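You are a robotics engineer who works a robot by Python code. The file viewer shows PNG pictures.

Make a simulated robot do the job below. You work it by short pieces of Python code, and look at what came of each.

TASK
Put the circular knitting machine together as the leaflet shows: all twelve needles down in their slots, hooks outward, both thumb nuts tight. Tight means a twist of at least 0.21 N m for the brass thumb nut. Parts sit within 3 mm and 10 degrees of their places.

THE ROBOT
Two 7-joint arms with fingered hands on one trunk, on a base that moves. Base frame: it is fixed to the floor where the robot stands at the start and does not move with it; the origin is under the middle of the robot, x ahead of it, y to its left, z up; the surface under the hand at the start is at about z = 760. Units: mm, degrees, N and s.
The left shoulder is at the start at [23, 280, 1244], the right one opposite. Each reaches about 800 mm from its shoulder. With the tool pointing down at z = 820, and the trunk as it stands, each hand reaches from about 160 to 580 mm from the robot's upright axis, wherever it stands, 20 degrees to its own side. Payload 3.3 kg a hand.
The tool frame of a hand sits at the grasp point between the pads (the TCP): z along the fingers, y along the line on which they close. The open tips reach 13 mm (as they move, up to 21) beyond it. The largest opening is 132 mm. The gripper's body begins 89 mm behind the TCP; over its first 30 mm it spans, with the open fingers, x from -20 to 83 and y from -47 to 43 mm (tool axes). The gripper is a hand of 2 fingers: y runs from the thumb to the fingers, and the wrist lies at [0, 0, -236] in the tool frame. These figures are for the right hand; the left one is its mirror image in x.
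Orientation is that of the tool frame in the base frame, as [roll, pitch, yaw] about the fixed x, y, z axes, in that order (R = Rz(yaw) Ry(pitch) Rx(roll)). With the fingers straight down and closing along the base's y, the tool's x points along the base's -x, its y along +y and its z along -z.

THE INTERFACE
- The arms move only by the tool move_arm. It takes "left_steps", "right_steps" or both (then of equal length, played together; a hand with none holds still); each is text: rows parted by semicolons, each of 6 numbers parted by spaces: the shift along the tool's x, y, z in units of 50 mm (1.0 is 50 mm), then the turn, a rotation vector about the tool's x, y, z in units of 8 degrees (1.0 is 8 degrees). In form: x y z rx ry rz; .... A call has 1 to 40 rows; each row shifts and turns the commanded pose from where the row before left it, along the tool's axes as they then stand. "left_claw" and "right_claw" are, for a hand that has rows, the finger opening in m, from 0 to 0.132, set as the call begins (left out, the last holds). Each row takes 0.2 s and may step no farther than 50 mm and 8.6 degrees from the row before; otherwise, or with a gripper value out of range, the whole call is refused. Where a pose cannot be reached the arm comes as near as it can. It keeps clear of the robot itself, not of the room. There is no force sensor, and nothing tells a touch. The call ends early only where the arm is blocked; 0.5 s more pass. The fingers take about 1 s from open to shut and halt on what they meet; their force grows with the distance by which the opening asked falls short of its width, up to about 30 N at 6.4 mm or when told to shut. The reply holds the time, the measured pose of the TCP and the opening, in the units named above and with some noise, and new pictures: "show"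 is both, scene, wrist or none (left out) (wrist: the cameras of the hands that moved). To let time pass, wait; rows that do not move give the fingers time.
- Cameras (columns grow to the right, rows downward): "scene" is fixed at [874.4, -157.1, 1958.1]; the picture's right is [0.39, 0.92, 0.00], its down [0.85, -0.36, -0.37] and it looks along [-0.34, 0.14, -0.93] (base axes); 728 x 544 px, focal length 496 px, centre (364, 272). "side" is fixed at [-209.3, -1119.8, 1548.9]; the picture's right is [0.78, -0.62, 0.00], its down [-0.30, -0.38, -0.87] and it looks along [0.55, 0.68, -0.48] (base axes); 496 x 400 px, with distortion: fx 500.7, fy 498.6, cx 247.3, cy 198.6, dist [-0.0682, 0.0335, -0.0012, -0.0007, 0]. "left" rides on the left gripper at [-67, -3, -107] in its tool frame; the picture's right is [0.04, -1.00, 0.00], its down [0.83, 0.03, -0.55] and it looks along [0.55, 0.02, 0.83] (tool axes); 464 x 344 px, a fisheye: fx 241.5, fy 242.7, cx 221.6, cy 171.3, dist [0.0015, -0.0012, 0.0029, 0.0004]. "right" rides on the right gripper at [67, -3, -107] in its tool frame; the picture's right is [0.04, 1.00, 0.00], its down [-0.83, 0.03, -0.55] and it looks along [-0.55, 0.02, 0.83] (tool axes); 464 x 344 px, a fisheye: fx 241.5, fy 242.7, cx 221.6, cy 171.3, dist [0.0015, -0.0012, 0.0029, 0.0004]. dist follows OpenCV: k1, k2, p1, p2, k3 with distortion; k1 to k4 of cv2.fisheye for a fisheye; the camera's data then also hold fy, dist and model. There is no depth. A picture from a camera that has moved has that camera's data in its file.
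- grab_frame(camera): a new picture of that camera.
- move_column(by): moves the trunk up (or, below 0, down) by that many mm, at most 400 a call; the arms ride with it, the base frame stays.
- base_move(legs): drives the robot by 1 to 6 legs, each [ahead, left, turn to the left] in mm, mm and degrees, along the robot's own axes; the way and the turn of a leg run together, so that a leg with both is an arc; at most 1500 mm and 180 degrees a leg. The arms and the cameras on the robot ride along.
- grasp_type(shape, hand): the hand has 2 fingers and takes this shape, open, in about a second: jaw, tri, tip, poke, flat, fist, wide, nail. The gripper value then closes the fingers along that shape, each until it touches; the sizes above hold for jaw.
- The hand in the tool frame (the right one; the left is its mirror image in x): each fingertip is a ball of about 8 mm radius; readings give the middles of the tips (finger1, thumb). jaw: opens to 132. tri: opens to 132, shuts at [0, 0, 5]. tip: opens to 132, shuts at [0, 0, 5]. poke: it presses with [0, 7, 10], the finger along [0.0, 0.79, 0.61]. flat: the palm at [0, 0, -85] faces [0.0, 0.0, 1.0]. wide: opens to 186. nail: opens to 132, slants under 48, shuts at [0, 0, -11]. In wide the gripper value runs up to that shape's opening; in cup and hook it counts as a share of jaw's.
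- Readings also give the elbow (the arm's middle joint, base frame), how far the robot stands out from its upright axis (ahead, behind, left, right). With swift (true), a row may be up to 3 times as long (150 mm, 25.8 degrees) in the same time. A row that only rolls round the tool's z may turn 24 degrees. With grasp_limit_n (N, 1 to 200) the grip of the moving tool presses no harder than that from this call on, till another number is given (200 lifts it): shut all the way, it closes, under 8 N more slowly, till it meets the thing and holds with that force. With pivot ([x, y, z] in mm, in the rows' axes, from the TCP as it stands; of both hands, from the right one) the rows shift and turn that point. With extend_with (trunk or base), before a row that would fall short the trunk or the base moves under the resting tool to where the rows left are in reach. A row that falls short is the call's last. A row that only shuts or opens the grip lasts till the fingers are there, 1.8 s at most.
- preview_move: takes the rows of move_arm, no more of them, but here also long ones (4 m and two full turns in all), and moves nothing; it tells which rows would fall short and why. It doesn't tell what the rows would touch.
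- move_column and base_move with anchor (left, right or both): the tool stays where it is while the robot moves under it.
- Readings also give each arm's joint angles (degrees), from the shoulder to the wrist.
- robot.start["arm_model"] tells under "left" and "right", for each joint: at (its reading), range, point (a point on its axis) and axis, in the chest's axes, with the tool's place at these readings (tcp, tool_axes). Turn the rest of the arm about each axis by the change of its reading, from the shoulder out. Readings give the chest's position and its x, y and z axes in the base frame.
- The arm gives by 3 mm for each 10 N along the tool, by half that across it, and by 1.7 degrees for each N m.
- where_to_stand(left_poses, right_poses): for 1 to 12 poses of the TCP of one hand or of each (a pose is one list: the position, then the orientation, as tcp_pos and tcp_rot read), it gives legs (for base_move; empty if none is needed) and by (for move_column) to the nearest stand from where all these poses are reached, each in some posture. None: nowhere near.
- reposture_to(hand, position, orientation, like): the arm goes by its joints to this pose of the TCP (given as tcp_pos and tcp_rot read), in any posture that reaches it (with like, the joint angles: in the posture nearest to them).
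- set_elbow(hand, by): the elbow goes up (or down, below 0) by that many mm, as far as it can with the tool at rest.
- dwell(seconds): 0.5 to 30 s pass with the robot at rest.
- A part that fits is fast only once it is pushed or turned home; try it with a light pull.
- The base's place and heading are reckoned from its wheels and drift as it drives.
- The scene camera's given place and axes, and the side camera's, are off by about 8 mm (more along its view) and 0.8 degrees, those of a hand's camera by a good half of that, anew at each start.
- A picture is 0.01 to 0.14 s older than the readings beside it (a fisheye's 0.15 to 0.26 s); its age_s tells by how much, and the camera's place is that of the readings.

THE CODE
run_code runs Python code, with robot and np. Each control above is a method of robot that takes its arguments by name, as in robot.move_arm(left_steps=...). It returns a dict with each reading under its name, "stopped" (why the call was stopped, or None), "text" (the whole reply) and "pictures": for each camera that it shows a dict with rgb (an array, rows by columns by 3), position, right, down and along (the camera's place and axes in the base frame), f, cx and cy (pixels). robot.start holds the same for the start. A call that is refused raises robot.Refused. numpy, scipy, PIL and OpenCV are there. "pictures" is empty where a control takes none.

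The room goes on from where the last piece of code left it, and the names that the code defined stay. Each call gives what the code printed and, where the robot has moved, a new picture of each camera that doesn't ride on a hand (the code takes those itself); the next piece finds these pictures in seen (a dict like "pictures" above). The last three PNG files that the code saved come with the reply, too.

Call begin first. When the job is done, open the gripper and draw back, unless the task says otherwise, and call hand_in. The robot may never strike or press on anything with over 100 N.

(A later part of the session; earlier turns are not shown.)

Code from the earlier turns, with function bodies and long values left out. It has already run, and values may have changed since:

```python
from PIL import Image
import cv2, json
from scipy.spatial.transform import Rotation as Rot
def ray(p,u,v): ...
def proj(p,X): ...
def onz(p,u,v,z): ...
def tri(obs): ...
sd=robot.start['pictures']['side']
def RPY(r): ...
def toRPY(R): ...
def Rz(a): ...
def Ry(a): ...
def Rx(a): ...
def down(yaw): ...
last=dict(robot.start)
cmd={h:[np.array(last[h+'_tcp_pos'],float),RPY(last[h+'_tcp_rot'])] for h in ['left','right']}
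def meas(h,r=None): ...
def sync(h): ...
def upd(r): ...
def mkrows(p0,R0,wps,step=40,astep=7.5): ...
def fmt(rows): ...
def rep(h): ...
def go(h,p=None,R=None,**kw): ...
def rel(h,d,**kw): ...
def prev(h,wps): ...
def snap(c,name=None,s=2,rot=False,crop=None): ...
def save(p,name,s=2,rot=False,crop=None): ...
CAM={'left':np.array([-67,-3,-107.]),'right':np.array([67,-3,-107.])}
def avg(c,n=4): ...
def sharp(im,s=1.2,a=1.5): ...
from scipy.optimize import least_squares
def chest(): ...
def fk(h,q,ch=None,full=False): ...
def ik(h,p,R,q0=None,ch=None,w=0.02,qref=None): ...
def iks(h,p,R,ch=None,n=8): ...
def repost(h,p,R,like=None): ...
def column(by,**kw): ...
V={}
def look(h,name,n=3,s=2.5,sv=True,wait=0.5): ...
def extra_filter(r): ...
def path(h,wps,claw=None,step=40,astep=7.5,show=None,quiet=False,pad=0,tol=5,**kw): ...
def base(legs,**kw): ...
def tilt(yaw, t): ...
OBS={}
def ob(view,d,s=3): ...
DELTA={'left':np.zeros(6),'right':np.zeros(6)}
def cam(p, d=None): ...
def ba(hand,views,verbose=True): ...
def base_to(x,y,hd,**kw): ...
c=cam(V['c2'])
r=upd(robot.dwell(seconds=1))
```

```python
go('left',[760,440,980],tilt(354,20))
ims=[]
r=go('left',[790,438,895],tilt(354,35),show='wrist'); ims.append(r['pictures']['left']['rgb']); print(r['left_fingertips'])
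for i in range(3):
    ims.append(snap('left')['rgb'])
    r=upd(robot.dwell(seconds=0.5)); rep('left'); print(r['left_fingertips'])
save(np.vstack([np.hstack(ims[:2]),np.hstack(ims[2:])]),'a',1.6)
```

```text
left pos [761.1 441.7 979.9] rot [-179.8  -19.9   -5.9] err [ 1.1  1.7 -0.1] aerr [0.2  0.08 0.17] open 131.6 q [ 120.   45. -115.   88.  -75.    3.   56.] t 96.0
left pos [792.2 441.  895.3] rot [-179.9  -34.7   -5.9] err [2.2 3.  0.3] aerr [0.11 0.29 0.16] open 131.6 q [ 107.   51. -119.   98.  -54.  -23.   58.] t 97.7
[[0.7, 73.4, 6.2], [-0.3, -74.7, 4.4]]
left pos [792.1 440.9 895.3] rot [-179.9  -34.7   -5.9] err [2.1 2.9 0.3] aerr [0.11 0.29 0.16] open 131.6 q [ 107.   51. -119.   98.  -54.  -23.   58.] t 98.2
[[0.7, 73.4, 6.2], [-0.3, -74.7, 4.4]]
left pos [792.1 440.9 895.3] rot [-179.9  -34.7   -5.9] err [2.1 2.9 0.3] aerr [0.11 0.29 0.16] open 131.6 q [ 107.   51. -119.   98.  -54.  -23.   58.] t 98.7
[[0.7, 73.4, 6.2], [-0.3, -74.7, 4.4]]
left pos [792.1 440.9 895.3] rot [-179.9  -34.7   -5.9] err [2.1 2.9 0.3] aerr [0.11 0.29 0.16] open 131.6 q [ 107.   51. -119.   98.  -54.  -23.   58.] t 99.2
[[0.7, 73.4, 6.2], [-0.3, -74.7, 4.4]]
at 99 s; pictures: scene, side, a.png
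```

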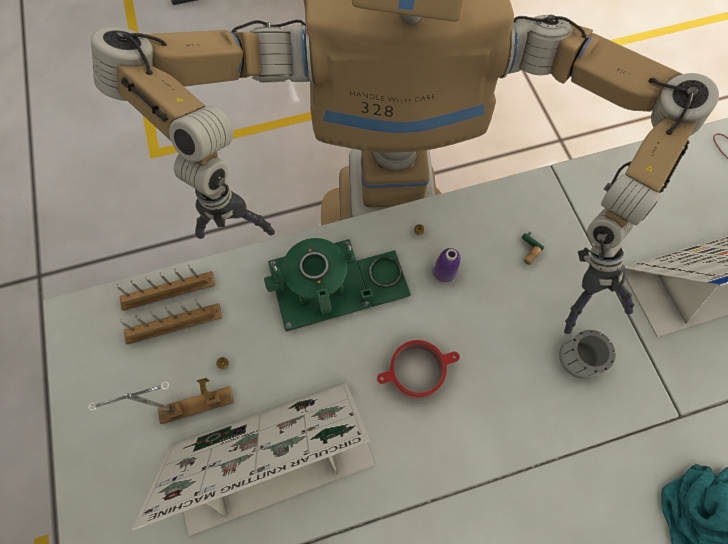

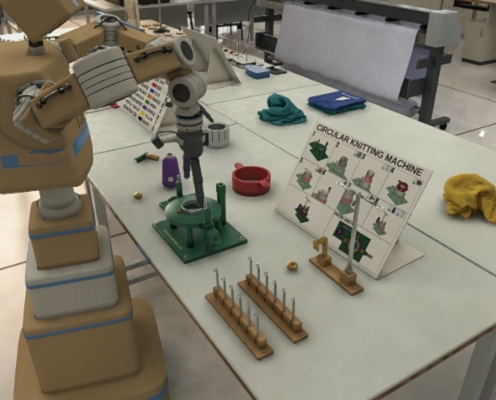

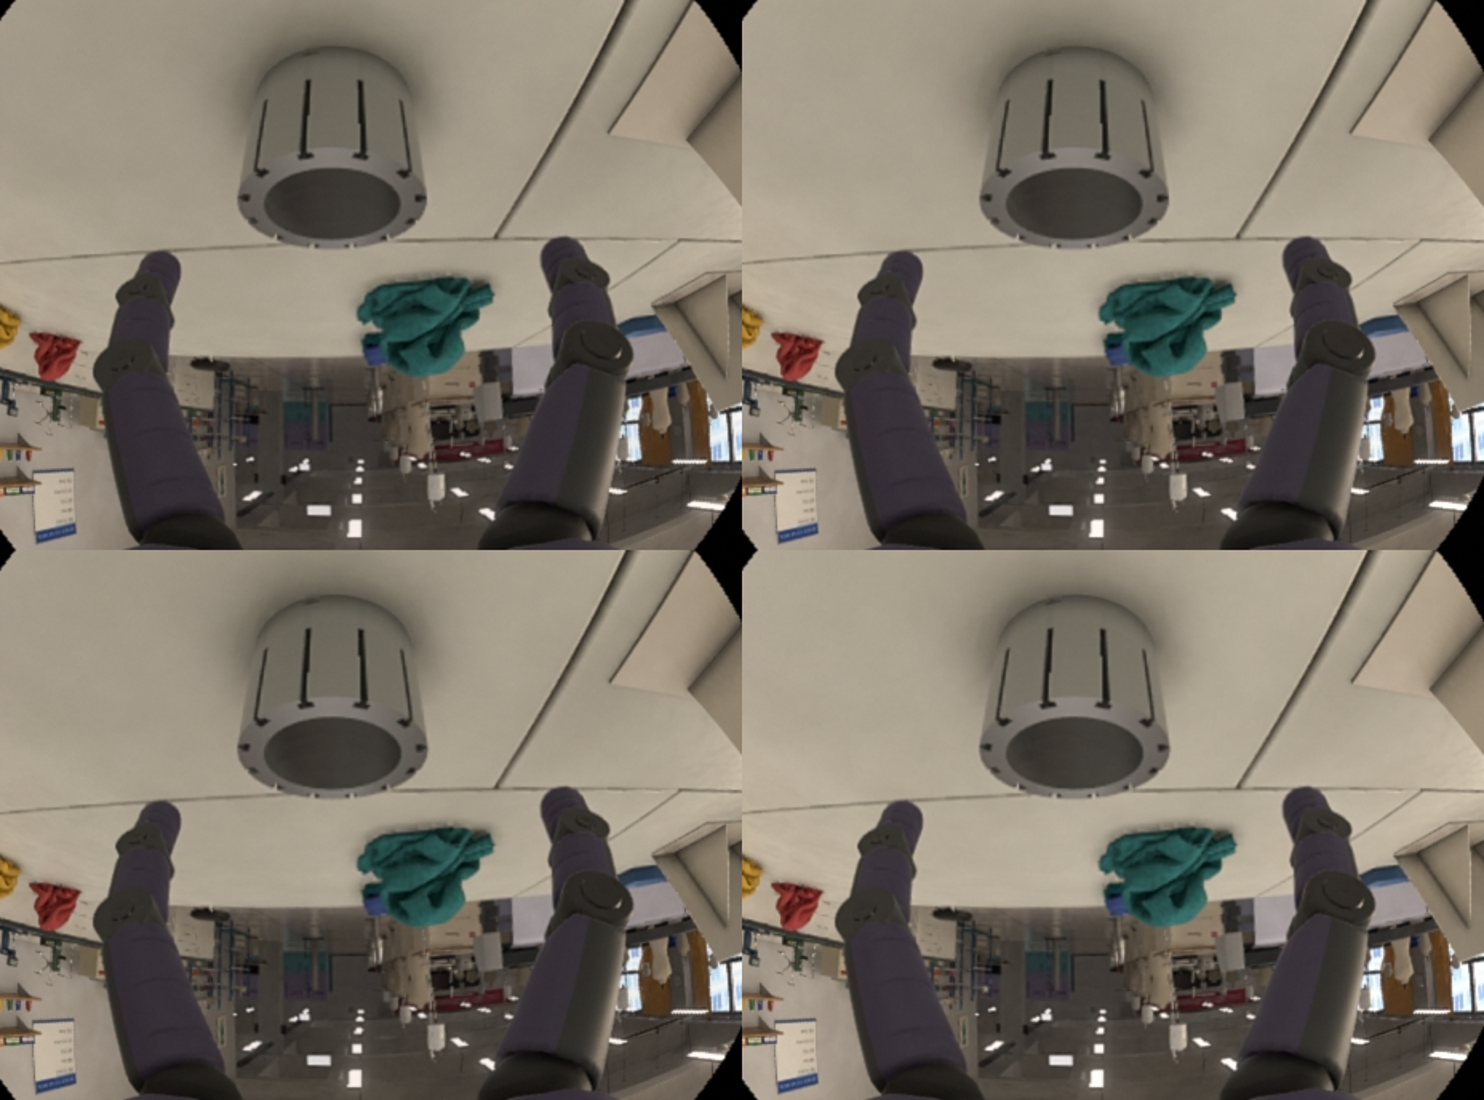

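```python
print(tri([(cam(V['c0']),1213/3,938/3),(sd,184,69)]))
print(onz(cam(V['c0']),1088/3,365/3,760))
p=look('left','c4',s=3,sv=False,wait=0)
def gray(p): return cv2.cvtColor(p['rgb'],cv2.COLOR_RGB2GRAY).astype(np.float32)
from scipy.ndimage import map_coordinates
def draw(p,curves,name,s=4,crop=None,pts=None,rot=False,c=None):
    im=p['rgb'];x0,y0=(crop[0],crop[1]) if crop else (0,0)
    if crop: im=im[crop[1]:crop[3],crop[0]:crop[2]]
    im=cv2.resize(im,None,fx=s,fy=s,interpolation=cv2.INTER_CUBIC).copy()
    c=c or cam(p)
    cols=[(255,0,0),(0,255,0),(0,160,255),(255,255,0),(255,0,255)]
    for i,X in enumerate(curves):
        col=cols[i%5]
        if isinstance(X,tuple): X,col=X
        uv=(proj(c,X)-[x0,y0]+.5)*s-.5
        cv2.polylines(im,[np.round(uv*16).astype(np.int32)],False,col,1,cv2.LINE_AA,4)
    if pts is not None:
        for u,v in (proj(c,pts)-[x0,y0]+.5)*s-.5: cv2.drawMarker(im,(int(round(u)),int(round(v))),(255,0,0),cv2.MARKER_CROSS,9,1)
    if rot: im=im[::-1,::-1]
    if name: Image.fromarray(np.ascontiguousarray(im)).save(name+'.png')
    return im
def circ(c,r,n=72,a0=0,a1=360):
    a=np.radians(np.linspace(a0,a1,n+1)); return np.array(c)+r*np.c_[np.cos(a),np.sin(a),0*a]
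def edges(p,X,c=None,rng=3,pol=0,img=None,minmag=4):
    # X: ordered 3D curve; returns indices, edge pixels, normals, strengths
    g=gray(p) if img is None else img; c=c or cam(p)
    uv=proj(c,X); t=np.gradient(uv,axis=0); t/=np.linalg.norm(t,axis=1)[:,None]+1e-9; n=np.c_[t[:,1],-t[:,0]]
    s=np.arange(-rng,rng+.01,0.1); out=[]
    for i in range(len(X)):
        pp=uv[i]+s[:,None]*n[i]
        if pp.min()<1 or pp[:,0].max()>g.shape[1]-2 or pp[:,1].max()>g.shape[0]-2: continue
        f=lambda o: np.mean([map_coordinates(g,[(pp+o*n[i]+k*t[i])[:,1],(pp+o*n[i]+k*t[i])[:,0]],order=1) for k in (-.7,0,.7)],0)
        d=f(.75)-f(-.75)
        d=np.abs(d) if pol==0 else d*pol
        j=np.argmax(d)
        if d[j]<minmag or j<3 or j>len(s)-4: continue
        w=np.clip(d-0.7*d[j],0,None)*(np.abs(s-s[j])<1.2); sj=(w*s).sum()/w.sum()
        out.append((i,uv[i]+sj*n[i],n[i],d[j]))
    return out
# fit the top face in c3 and c4
x=np.array([846,421,839,51,37.])
for it in range(4):
    E=[]
    for v in ('c3','c4'):
        for k in (3,4):
            E.append((v,k,edges(V[v],circ(x[:3],x[k],90),rng=5 if it<2 else 2.5)))
    def f(x):
        res=[]
        for v,k,e in E:
            uv=proj(cam(V[v]),circ(x[:3],x[k],90)); res+=[(uv[i]-q)@n for i,q,n,w in e]
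        return np.array(res)
    s=least_squares(f,x,loss='cauchy',f_scale=0.4);x=s.x;print(x,np.median(np.abs(s.fun)))
cylfit=x.copy()
draw(V['c3'],[circ(x[:3],x[3]),circ(x[:3],x[4]),circ([x[0],x[1],760],x[3])],'a',6,(100,10,300,200));
draw(V['c4'],[circ(x[:3],x[3]),circ(x[:3],x[4]),circ([x[0],x[1],760],x[3])],'b',6,(120,10,300,170));
```

```text
(array([ 872.55,  652.39, 1021.6 ]), [array([0.12, 0.2 ]), array([-0.01,  0.08])])
[692.73 652.93 760.  ]
[845.41 420.57 837.13  51.35  37.02] 0.28569485041769244
[845.45 420.55 837.08  51.38  37.06] 0.259720620476307
[845.58 420.5  836.92  51.46  37.12] 0.2093836597979676
[845.57 420.5  836.93  51.46  37.11] 0.2092001262401052
at 99 s; pictures: a.png, b.png
```

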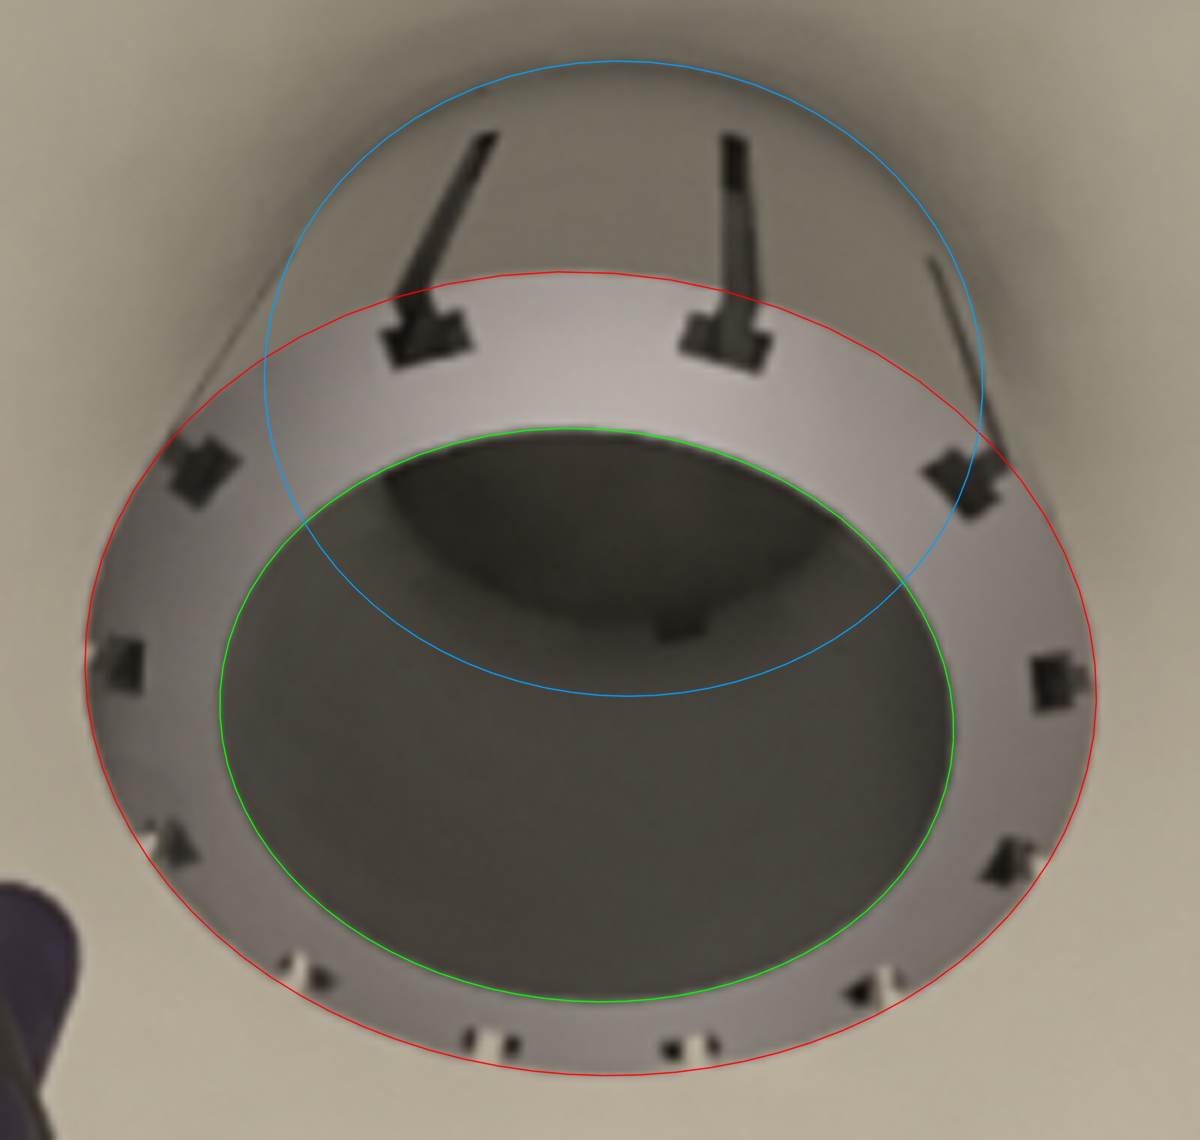

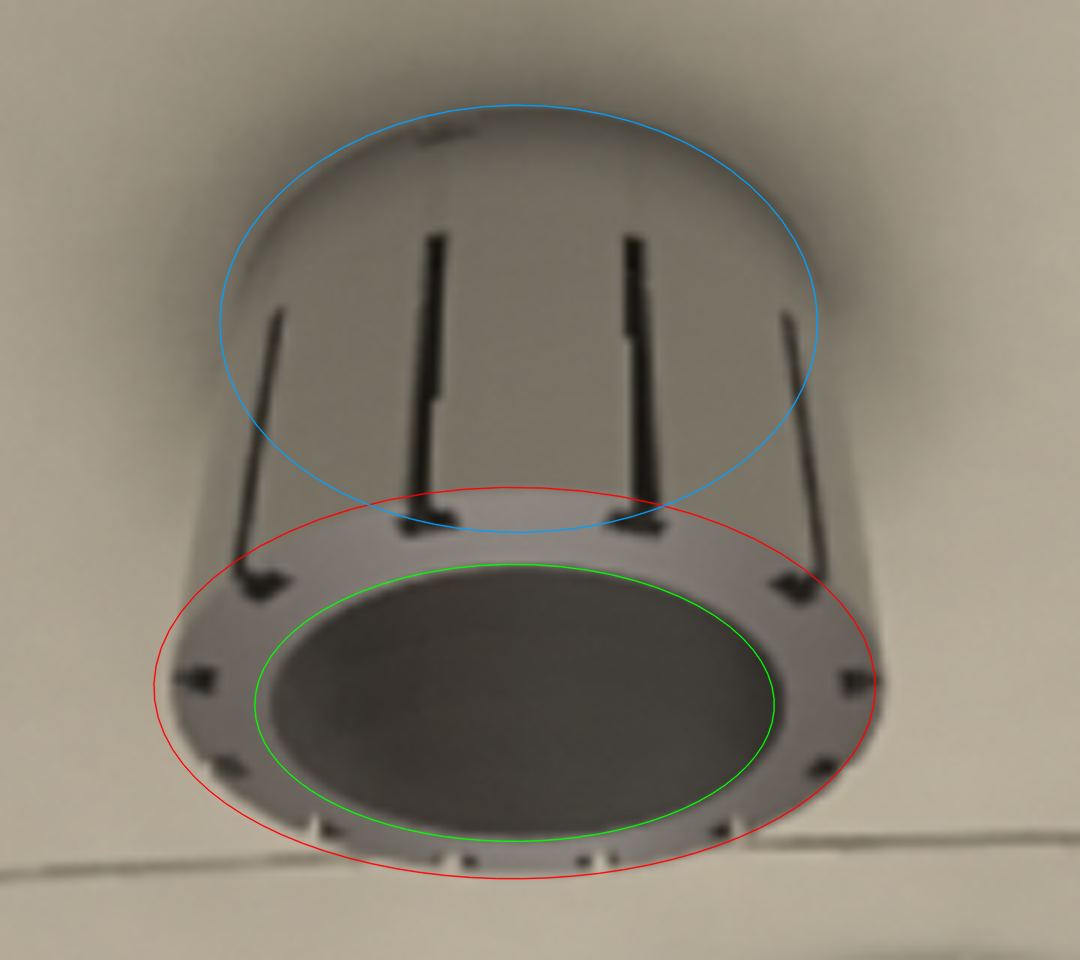

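```python
def fitcircs(p,x0,radii,free_r=(),c=None,its=(5,4,2.5,2),arcs=None):
    x=np.r_[x0,[radii[k] for k in free_r]].astype(float); c=c or cam(p)
    def rr(x):
        r=list(radii)
        for j,k in enumerate(free_r): r[k]=x[3+j]
        return r
    for rg in its:
        E=[edges(p,circ(x[:3],r,90),c=c,rng=rg) for r in rr(x)]
        def f(x):
            res=[]
            for r,e in zip(rr(x),E):
                uv=proj(c,circ(x[:3],r,90)); res+=[(uv[i]-q)@n for i,q,n,w in e]
            return np.array(res)
        s=least_squares(f,x,loss='cauchy',f_scale=0.3);x=s.x
    return x,np.median(np.abs(s.fun))
for v,x0 in (('c3',[844,421,840]),('c4',[843,423,839]),('c1',[860,430,838])):
    print(v,fitcircs(V[v],x0,[50,36],(1,)))
def rect(p,cx,cy,z,half,res=0.1,yaw=0,c=None,order=3):
    c=c or cam(p); a=np.arange(-half,half,res)+res/2
    gx,gy=np.meshgrid(-a,-a,indexing='ij')  # up = +x, left = +y
    X=np.c_[gx.ravel(),gy.ravel(),0*gx.ravel()]@Rz(yaw).T+[cx,cy,z]
    uv=proj(c,X).astype(np.float32)
    return cv2.remap(p['rgb'],uv[:,0].reshape(gx.shape),uv[:,1].reshape(gx.shape),cv2.INTER_CUBIC)
x,_=fitcircs(V['c3'],[844,421,840],[50,36])
cyl3=x
im=rect(V['c3'],*x,55,0.1);Image.fromarray(im).save('a.png')
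for v in ['m1','m2','m3','m4','m5']:
    print(v,fitcircs(V[v],[414,-86,863],[35,30],(1,)))
```

```text
c3 (array([843.  , 421.24, 840.08,  36.07]), np.float64(0.07760569303707097))
c4 (array([843.  , 422.97, 838.53,  36.03]), np.float64(0.13727988899378873))
c1 (array([855.56, 429.71, 840.9 ,  36.01]), np.float64(0.0829649122579493))
m1 (array([399.85, -83.36, 815.2 ,  35.  ]), np.float64(0.04713060189897469))
m2 (array([413.8 , -88.34, 856.68,  30.36]), np.float64(0.10734050003557677))
m3 (array([416.45, -86.18, 855.87,  30.41]), np.float64(0.0857216392016516))
m4 (array([416.2 , -83.83, 857.52,  30.33]), np.float64(0.07753388492001254))
m5 (array([413.37, -86.55, 855.56,  30.46]), np.float64(0.08985077312486789))
at 99 s; pictures: a.png
```

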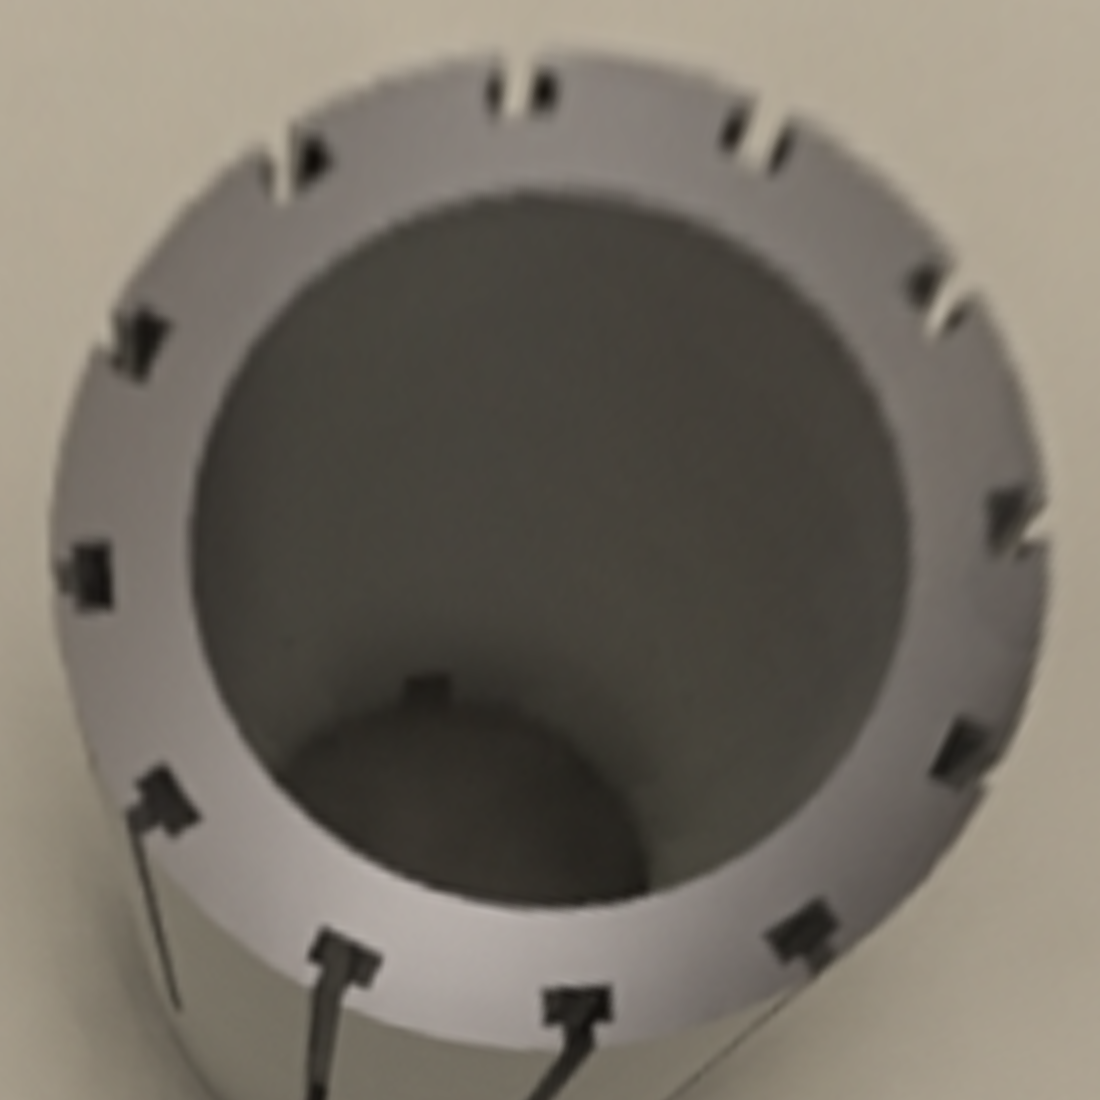

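```python
def claw(h,w,n=1,**kw):
    r=upd(robot.move_arm(**{h+'_steps':fmt([np.zeros(6)]*n),h+'_claw':w/1000},**kw))
    print('open',r[h+'_opening'],r[h+'_fingertips'],r['stopped'] or '',extra_filter(r) or ''); return r
def fix(h,p=None,R=None,**kw):
    # move so that the measured pose becomes (p,R); then take that as the tracked pose
    pm,Rm=meas(h); cmd[h]=[pm,Rm]
    return go(h,p,R,**kw)
go('left',[838,421,900],tilt(3.5,20),step=25)
for w in (120,100,60,30,10,0,132): claw('left',w,2)
p=look('left','c5',sv=False)
x,e=fitcircs(p,cyl3,[50,36]);print(x,e)
draw(p,[circ(x,50),circ(x,36)],'a',3);
```

```text
left pos [839.  422.5 898.8] rot [180.  -20.1   3.4] err [ 1.   1.5 -1.2] aerr [ 0.01 -0.1  -0.1 ] open 131.6 q [ 103.   28. -118.   52.  -64.    7.   51.] t 101.0
open 114.6 [[0.9, 67.1, 6.4], [0.1, -67.3, 5.1]]  
open 96.7 [[0.1, 56.9, 4.5], [-0.1, -59.0, 5.1]]  
open 59.9 [[0.2, 37.7, 5.2], [-0.2, -39.5, 4.1]]  
open 29.2 [[0.5, 21.3, 4.7], [-0.5, -23.1, 4.9]]  
open 10.1 [[0.0, 8.4, 3.3], [0.1, -8.7, 3.5]]  
open 0.1 [[0.2, 5.0, 4.3], [0.7, -5.4, 2.7]]  
open 131.4 [[-0.2, 73.5, 4.3], [0.0, -75.3, 5.1]]  
[843.65 422.72 839.87] 0.08563266489948217
at 111 s; pictures: scene, side, a.png
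```

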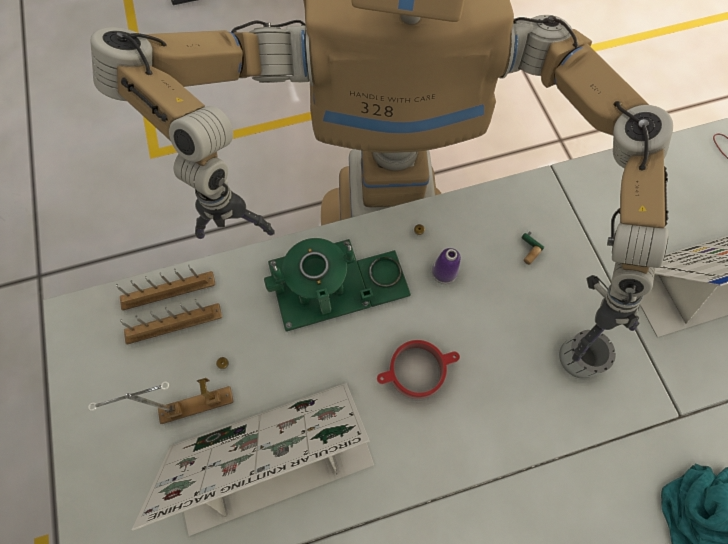

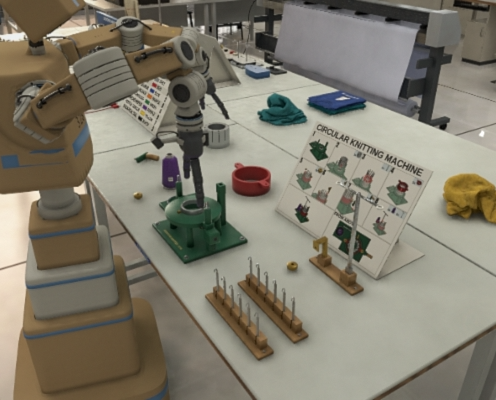

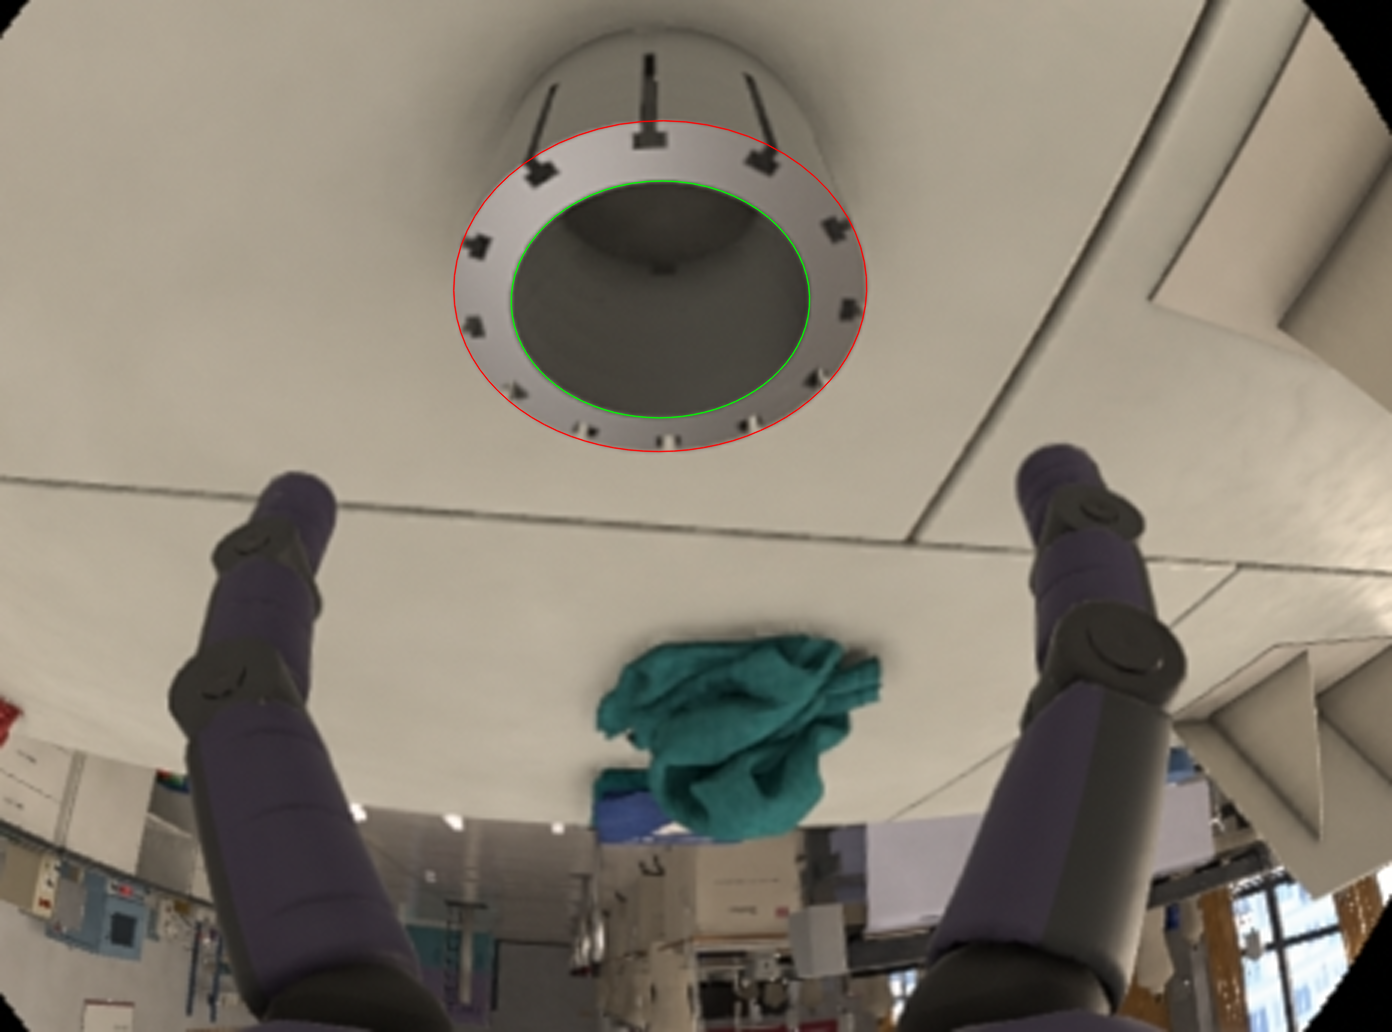

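```python
fix('left',[841.5,421.5,827],tilt(3.5,20),step=10)
p=look('left','c6',sv=False)
x,e=fitcircs(p,cyl3,[50,36]);print(x,e)
pm,Rm=meas('left');print(Rm.T@(x-pm))
draw(p,[circ(x,50),circ(x,36)],'a',3,pts=[pm+Rm@np.array(t) for t in last['left_fingertips']]);
```

```text
left pos [840.2 422.3 827.7] rot [-179.9  -20.     3.5] err [-1.3  0.8  0.7] aerr [0.09 0.01 0.03] open 131.4 q [  94.   26. -118.   46.  -57.    5.   50.] t 112.9
[843.18 421.35 840.83] 0.11493645992074662
[  6.98   1.35 -10.89]
at 113 s; pictures: scene, side, a.png
```

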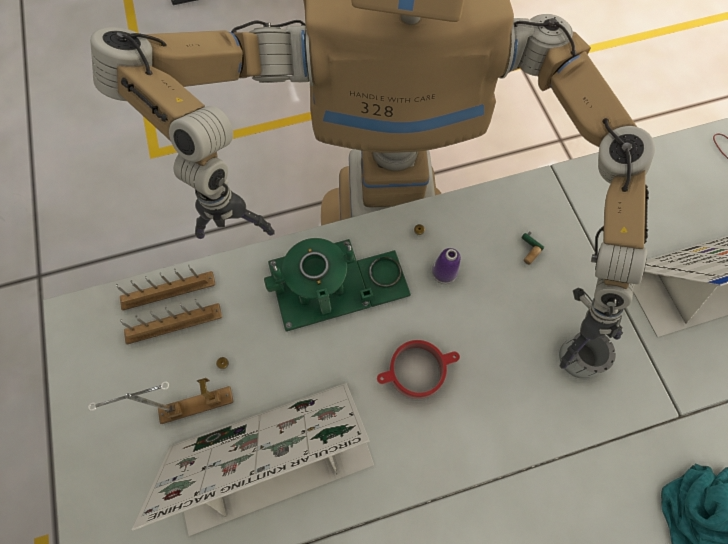

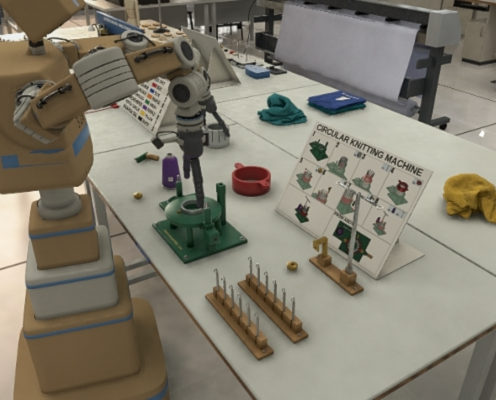

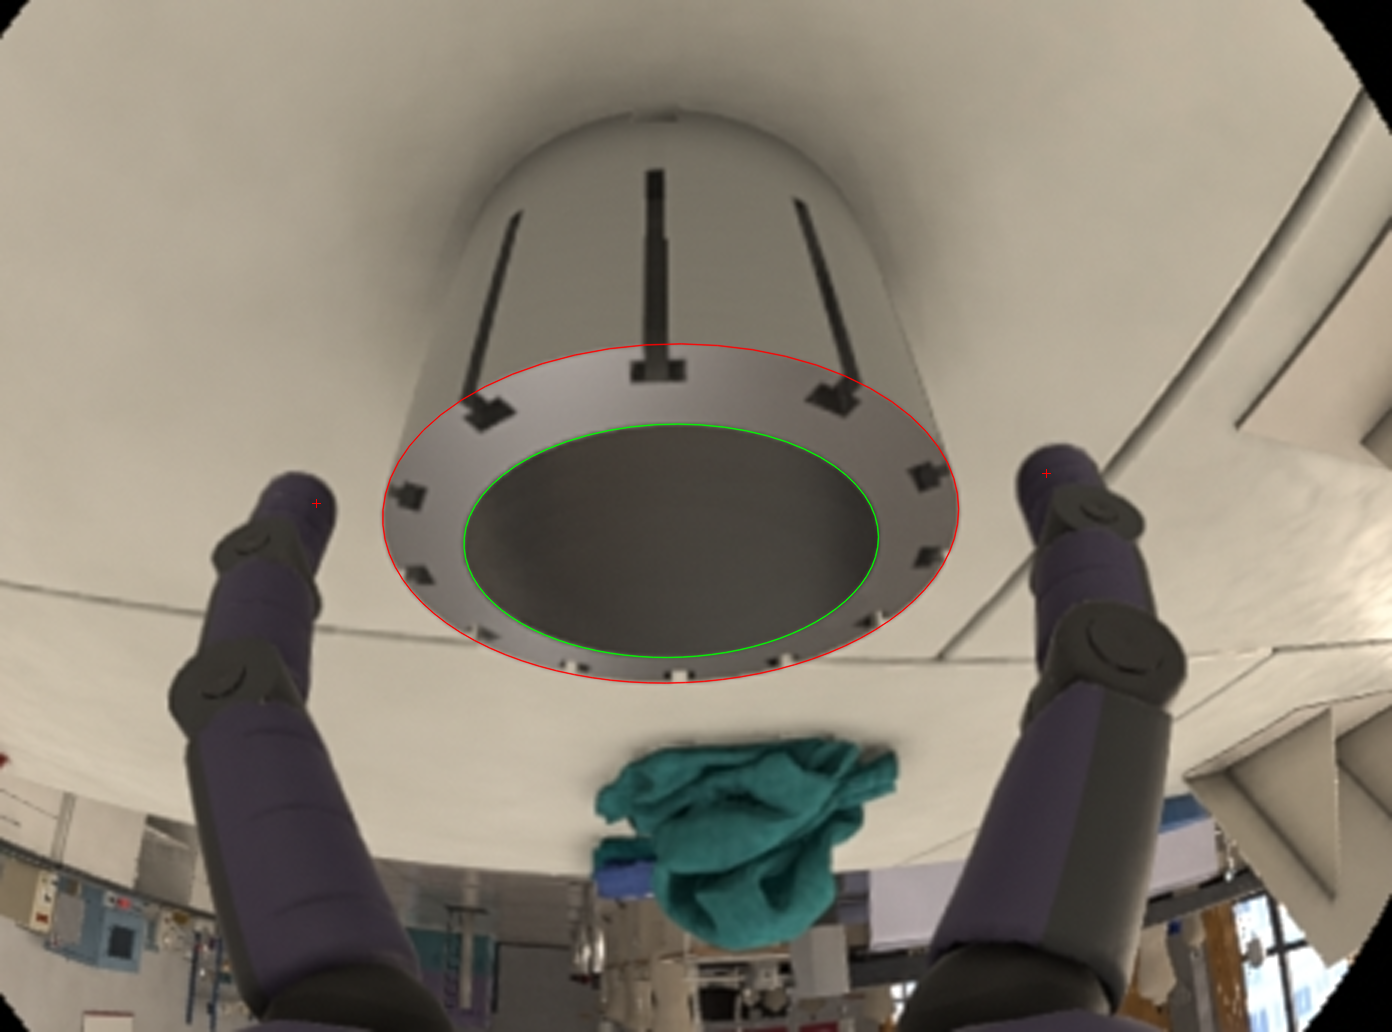

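```python
def toolcam(p,d=None):
    # camera in the tool frame of that picture
    c=cam(p,d); pm,Rm=p['tcp']; q=dict(c)
    q['position']=Rm.T@(c['position']-pm)
    for k in ('right','down','along'): q[k]=Rm.T@c[k]
    return q
for v in ('m1','m3','c3','c6'):
    t=toolcam(V[v],np.zeros(6)); print(v,t['position'],t['right']*100,t['along']*100)
def ballcurve(c,X,r,a0,a1,n=40):
    d=X-c['position'];L=np.linalg.norm(d);d/=L
    e1=c['right']-d*(c['right']@d);e1/=np.linalg.norm(e1);e2=np.cross(d,e1)
    a=np.radians(np.linspace(a0,a1,n)); rr=r*np.sqrt(1-r*r/L/L)
    return X-d*r*r/L+rr*(np.cos(a)[:,None]*e1+np.sin(a)[:,None]*e2)
def fitball(p,X0,a0,a1,r0=8):
    c=toolcam(p,np.zeros(6)); X0=np.array(X0,float)
    d=X0-c['position'];d/=np.linalg.norm(d);e1=np.cross(d,[0,0,1.]);e1/=np.linalg.norm(e1);e2=np.cross(d,e1)
    x=np.array([0,0,r0])
    cv=lambda x: ballcurve(c,X0+x[0]*e1+x[1]*e2,x[2],a0,a1)
    for rg in (6,4,2,2):
        e=edges(p,cv(x),c=c,rng=rg,minmag=10)
        s=least_squares(lambda x:np.array([(proj(c,cv(x))[i]-q)@n for i,q,n,w in e]),x,loss='cauchy',f_scale=.3);x=s.x
    X=X0+x[0]*e1+x[1]*e2
    return proj(c,X)[0],x,np.median(np.abs(s.fun))
p=V['c6']
b1=fitball(p,last['left_fingertips'][0],-150,20);b2=fitball(p,last['left_fingertips'][1],-200,-30)
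print(b1,b2)
t=toolcam(p,np.zeros(6)); print(proj(t,last['left_fingertips']))
```

```text
m1 [ -66.45   -3.59 -107.22] [  3.93 -99.92   0.07] [55.02  2.22 83.48]
m3 [ -66.63   -3.57 -107.38] [  3.96 -99.92   0.03] [55.17  2.21 83.38]
c3 [ -67.32   -1.61 -106.76] [  4.12 -99.92   0.11] [55.21  2.37 83.34]
c6 [ -66.04   -1.25 -107.02] [  3.94 -99.92  -0.13] [55.03  2.06 83.47]
(array([ 98.51, 170.57]), array([1.54, 3.16, 8.14]), np.float64(0.08227082488227323)) (array([352.67, 162.65]), array([-1.99,  3.66,  8.98]), np.float64(0.15167051006930857))
[[ 99.65 164.72]
 [351.19 155.71]]
at 113 s; pictures: none, as the robot has not moved
```

```python
for v in V:
    t=toolcam(V[v],np.zeros(6)); print(v,t['position'],t['right']*100,t['along']*100, 'world diff',V[v]['tcp'][1]@(t['position']-CAM['left']),V[v]['tcp'][0])
```

```text
m1 [ -66.45   -3.59 -107.22] [  3.93 -99.92   0.07] [55.02  2.22 83.48] world diff [-0.61 -0.53  0.22] [ 419.6  -90.7 1008. ]
m2 [ -66.7    -1.98 -107.88] [  4.05 -99.92  -0.34] [55.27  1.96 83.32] world diff [-1.04 -0.18  0.89] [415.7 -91.  986.4]
m3 [ -66.63   -3.57 -107.38] [  3.96 -99.92   0.03] [55.17  2.21 83.38] world diff [0.43 0.53 0.38] [410.5 -90.6 986.9]
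m4 [ -65.66   -1.85 -107.89] [  4.17 -99.91  -0.09] [55.39  2.24 83.23] world diff [1.28 1.22 0.88] [410.9 -97.2 987.2]
m5 [ -66.62   -3.95 -107.15] [  4.26 -99.91  -0.18] [55.28  2.21 83.3 ] world diff [-0.9   0.5  -0.02] [410.6 -50.7 997.2]
m6 [ -67.55   -2.53 -107.46] [  3.96 -99.92  -0.08] [55.37  2.13 83.25] world diff [ 0.39 -0.75  0.12] [ 400.7 -246.3  909. ]
r1 [ -67.83   -2.94 -107.58] [  4.05 -99.92  -0.11] [55.14  2.14 83.4 ] world diff [-0.84  0.02  0.58] [ 370.5 -330.9  959.1]
r2 [ -67.28   -1.5  -107.51] [  4.34 -99.91   0.17] [55.27  2.55 83.3 ] world diff [-1.44  0.67  0.26] [ 350.4 -324.7  873.1]
c0 [ -66.71   -3.58 -107.98] [  4.08 -99.92   0.09] [54.99  2.32 83.49] world diff [0.35 0.55 0.98] [599.6 421.6 998. ]
c1 [ -66.67   -2.27 -108.87] [  4.21 -99.91   0.02] [55.44  2.35 83.19] world diff [-0.4  -0.69  1.87] [781.5 442.5 898.6]
c2 [ -67.21   -3.79 -107.54] [  3.72 -99.93  -0.25] [55.21  1.85 83.36] world diff [-0.39  0.84  0.32] [810.4 437.1 815. ]
c3 [ -67.32   -1.61 -106.76] [  4.12 -99.92   0.11] [55.21  2.37 83.34] world diff [-0.39 -1.36 -0.32] [851.6 436.6 859.5]
c4 [ -67.05   -3.07 -107.12] [  4.06 -99.92  -0.12] [55.15  2.14 83.39] world diff [-0.1   0.08  0.07] [792.1 440.9 895.3]
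c5 [ -65.6    -3.45 -107.28] [  3.9  -99.92  -0.19] [55.06  1.99 83.45] world diff [1.19 0.52 0.74] [839.3 422.7 899. ]
c6 [ -66.04   -1.25 -107.02] [  3.94 -99.92  -0.13] [55.03  2.06 83.47] world diff [ 1.   -1.69  0.35] [840.3 422.5 828.2]
at 113 s; pictures: none, as the robot has not moved
```

```python
NOM={}
for h,sg in (('left',-1),('right',1)):
    r_=np.array([0.0405,sg*0.9992,0.]);a_=np.array([-sg*0.552,0.0222,0.8336])
    a_/=np.linalg.norm(a_); r_-=a_*(a_@r_); r_/=np.linalg.norm(r_)
    NOM[h]=np.c_[r_,np.cross(a_,r_),a_]
print(NOM)
WP=[1.0,0.5]
def cam(p,d=None):
    h=p['hand']
    if d is None: d=DELTA[h]
    pm,Rm=p['tcp']
    C0=np.c_[p['right'],p['down'],p['along']]; C1=Rm@NOM[h]
    u,_,vt=np.linalg.svd(C0*(1-WP[1])+C1*WP[1]); C=u@vt
    pos=p['position']*(1-WP[0])+WP[0]*(pm+Rm@CAM[h])
    q=dict(p); q['position']=pos+C@d[:3]
    C=C@Rot.from_rotvec(np.radians(d[3:6])).as_matrix()
    q['right'],q['down'],q['along']=C.T
    return q
views=['m1','m2','m3','m4','m5','m6','r1','r2']
for w in ([0,0],[1,0],[1,1],[.5,.5],[1,.5],[.75,.5],[.75,1]):
    WP[:]=w; print(w,end=' '); P=ba('left',views,False)
```

```text
{'left': array([[ 0.04,  0.83,  0.55],
       [-1.  ,  0.03,  0.02],
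       [-0.  , -0.55,  0.83]]), 'right': array([[ 0.04, -0.83, -0.55],
       [ 1.  ,  0.03,  0.02],
       [ 0.  , -0.55,  0.83]])}
[0, 0] delta [-0.43 -3.31  0.59 -0.09 -0.16  0.08] sd [0.34 0.5  0.48 0.07 0.06 0.06] rms 0.5663187784132283
[1, 0] delta [-1.   -2.8   0.47 -0.12  0.01 -0.08] sd [0.27 0.38 0.37 0.06 0.05 0.05] rms 0.4474462095741169
[1, 1] delta [-1.1  -3.07  0.97 -0.14  0.1  -0.2 ] sd [0.27 0.41 0.4  0.06 0.05 0.05] rms 0.470016331196931
[0.5, 0.5] delta [-0.81 -3.26  0.83 -0.12 -0.02 -0.06] sd [0.26 0.38 0.38 0.06 0.05 0.04] rms 0.45159236872822306
[1, 0.5] delta [-1.05 -2.94  0.72 -0.13  0.05 -0.14] sd [0.26 0.37 0.36 0.06 0.05 0.05] rms 0.43876352568025173
[0.75, 0.5] delta [-0.93 -3.11  0.79 -0.13  0.02 -0.09] sd [0.25 0.36 0.35 0.05 0.05 0.04] rms 0.4278762754397937
[0.75, 1] delta [-0.99 -3.28  1.07 -0.14  0.07 -0.16] sd [0.27 0.4  0.4  0.06 0.05 0.05] rms 0.46512190545033055
at 113 s; pictures: none, as the robot has not moved
```

```python
WP[:]=[.75,.5]
TIPS={'left':[(np.array(last['left_fingertips'][0]),b1[0]),(np.array(last['left_fingertips'][1]),b2[0])],'right':[]}
def tcam(h,d=None):
    p0=robot.start['pictures'].get(h) or V['m1']
    d=DELTA[h] if d is None else d
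    q={k:p0[k] for k in ('f','fy','cx','cy','dist','model')}
    q['position']=CAM[h]+NOM[h]@d[:3]
    q['right'],q['down'],q['along']=(NOM[h]@Rot.from_rotvec(np.radians(d[3:6])).as_matrix()).T
    return q
def shift(c,e,about):
    q=dict(c);R=Rot.from_rotvec(np.radians(e[3:])).as_matrix()
    q['position']=about+R@(c['position']-about)+e[:3]
    for k in ('right','down','along'): q[k]=R@c[k]
    return q
def ba2(hand,views,fixed={}):
    names=[k for k in OBS if sum(v in views for v in OBS[k])>=2]
    X0=[tri([(cam(V[v]),*uv) for v,uv in OBS[k].items() if v in views])[0] for k in names]
    nv=len(views);o=6+6*nv
    def f(x):
        d=x[:6];res=[d[:3]/4*0.3,d[3:]/0.45*0.3]
        cs={}
        for j,v in enumerate(views):
            e=x[6+6*j:12+6*j];cs[v]=shift(cam(V[v],d),e,V[v]['tcp'][0]);res+=[e[:3]/0.45*0.3,e[3:]/0.08*0.3]
        for X,uv in TIPS[hand]: res.append((proj(tcam(hand,d),X)[0]-uv)*0.3)
        for i,k in enumerate(names):
            for v,uv in OBS[k].items():
                if v in views: res.append(proj(cs[v],x[o+3*i:o+3+3*i])[0]-uv)
        return np.concatenate(res)
    s=least_squares(f,np.r_[DELTA[hand],np.zeros(6*nv),np.ravel(X0)],loss='soft_l1',f_scale=0.6)
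    cov=np.linalg.inv(s.jac.T@s.jac)*0.09
    print('delta',s.x[:6],'sd',np.sqrt(np.diag(cov))[:6],'rms',np.sqrt(np.mean(s.fun[o:]**2)))
    print(s.x[6:o].reshape(-1,6))
    DELTA[hand]=s.x[:6]
    print('tips',[proj(tcam(hand),X)[0]-uv for X,uv in TIPS[hand]])
    return {k:s.x[o+3*i:o+3+3*i] for i,k in enumerate(names)}
P=ba2('left',views)
for k in P: print(k,P[k])
for v,x0 in (('c1',[860,430,838]),('c3',[847,421,837]),('c4',[847,423,837]),('c5',[847,423,837]),('c6',[847,423,837])):
    print(v,fitcircs(V[v],x0,[50,36],(1,)))
for v in ['m2','m3','m4','m5']:
    print(v,fitcircs(V[v],[414,-86,860],[34,29.5],(1,)))
```

```text
delta [-0.91 -3.59  1.55 -0.14 -0.02 -0.09] sd [0.26 0.34 0.48 0.05 0.06 0.08] rms 0.26409652714486287
[[ 0.38 -0.72 -0.48 -0.07  0.    0.03]
 [-0.26 -0.02  0.62 -0.01  0.03  0.  ]
 [-0.27 -0.08  0.71 -0.   -0.    0.07]
 [-0.57  0.27 -0.26 -0.01  0.    0.02]
 [ 0.49  0.23  0.04 -0.03 -0.04 -0.08]
 [ 0.21  0.08 -0.05  0.05 -0.02  0.01]
 [-0.04  0.28 -0.25  0.01  0.04 -0.04]
 [ 0.05 -0.17 -0.15 -0.    0.01 -0.02]]
tips [array([-0.4 ,  0.55]), array([-1.2 , -0.25])]
sFR [ 500.49 -194.44  773.37]
sBL [352.47  18.76 773.45]
sBR [ 330.98 -175.73  773.33]
cFR [ 510.67 -207.67  768.1 ]
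cBL [342.08  31.53 766.82]
cBR [ 318.44 -186.59  768.03]
eFL [545.01 112.29 771.17]
eBL [418.32 127.94 768.48]
stL [423.43  -0.31 914.06]
stR [ 404.43 -173.62  914.33]
kF [456.22 -91.08 853.1 ]
kB [371.61 -81.75 852.82]
fs [501.25 -96.17 901.59]
ms [509.81   7.93 806.86]
n1 [389.89 211.57 776.1 ]
n2 [ 525.96 -370.82  776.11]
r1 [ 306.73 -334.99  772.45]
r2 [ 395.53 -345.42  772.01]
lug [713.12 -41.12 811.91]
cone [520.33 220.98 875.68]
c1 (array([860.02, 430.04, 833.57,  36.02]), np.float64(0.09515857737797782))
c3 (array([847.01, 421.63, 834.28,  36.07]), np.float64(0.08801251786628628))
c4 (array([848.55, 422.1 , 834.25,  36.05]), np.float64(0.10893092761389864))
c5 (array([847.15, 422.01, 833.71,  36.03]), np.float64(0.08748553029286199))
c6 (array([846.65, 422.54, 834.94,  36.09]), np.float64(0.11433341698392978))
m2 (array([414.02, -88.26, 856.09,  29.5 ]), np.float64(0.10782990289712303))
m3 (array([416.05, -86.82, 855.73,  29.55]), np.float64(0.0845015124021144))
m4 (array([415.22, -85.25, 856.83,  29.46]), np.float64(0.08046719456814698))
m5 (array([413.82, -87.39, 856.26,  29.59]), np.float64(0.09789498080933595))
at 113 s; pictures: none, as the robot has not moved
```

```python
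rel('left',[4.2,-1,-6],step=5)
p=look('left','c7',sv=False)
x,e=fitcircs(p,[846.6,422.5,835],[50,36]);pm,Rm=meas('left');print(x,e,'tipmid-axis',pm+Rm@np.mean(last['left_fingertips'],0)-x)
claw('left',112,2)
claw('left',0,3,grasp_limit_n=30)
p=look('left','c8',sv=False)
x,e=fitcircs(p,x,[50,36]);pm,Rm=meas('left');print(x,e,'tipmid-axis',pm+Rm@np.mean(last['left_fingertips'],0)-x)
rel('left',[0,0,25],step=6)
p=look('left','c9',s=3)
x,e=fitcircs(p,x+[0,0,25],[50,36]);pm,Rm=meas('left');print(x,e,'tipmid-axis',pm+Rm@np.mean(last['left_fingertips'],0)-x)
```

```text
left pos [845.5 421.  821.7] rot [-180.   -20.     3.7] err [-0.2  0.5  0.7] aerr [ 0.  -0.   0.2] open 131.4 q [  92.   24. -119.   43.  -56.    6.   49.] t 114.3
[847.07 421.85 834.39] 0.12232272230678964 tipmid-axis [ -0.11  -0.36 -17.34]
open 108.1 [[0.4, 63.6, 4.8], [0.4, -64.1, 4.5]]  
open 88.5 [[-0.1, 52.9, 5.2], [0.4, -55.1, 5.6]]  
[846.99 421.83 834.62] 0.12166732160776776 tipmid-axis [  0.42  -0.01 -18.14]
left pos [845.  420.7 845.4] rot [179.9 -19.9   3.6] err [-0.7  0.2 -0.6] aerr [-0.1   0.09  0.07] open 88.2 q [  94.   25. -118.   44.  -58.    6.   49.] t 119.8
[846.9  422.41 856.27] 0.38554700152460664 tipmid-axis [ -0.1   -0.39 -16.4 ]
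at 120 s; pictures: scene, side, c9.png
```

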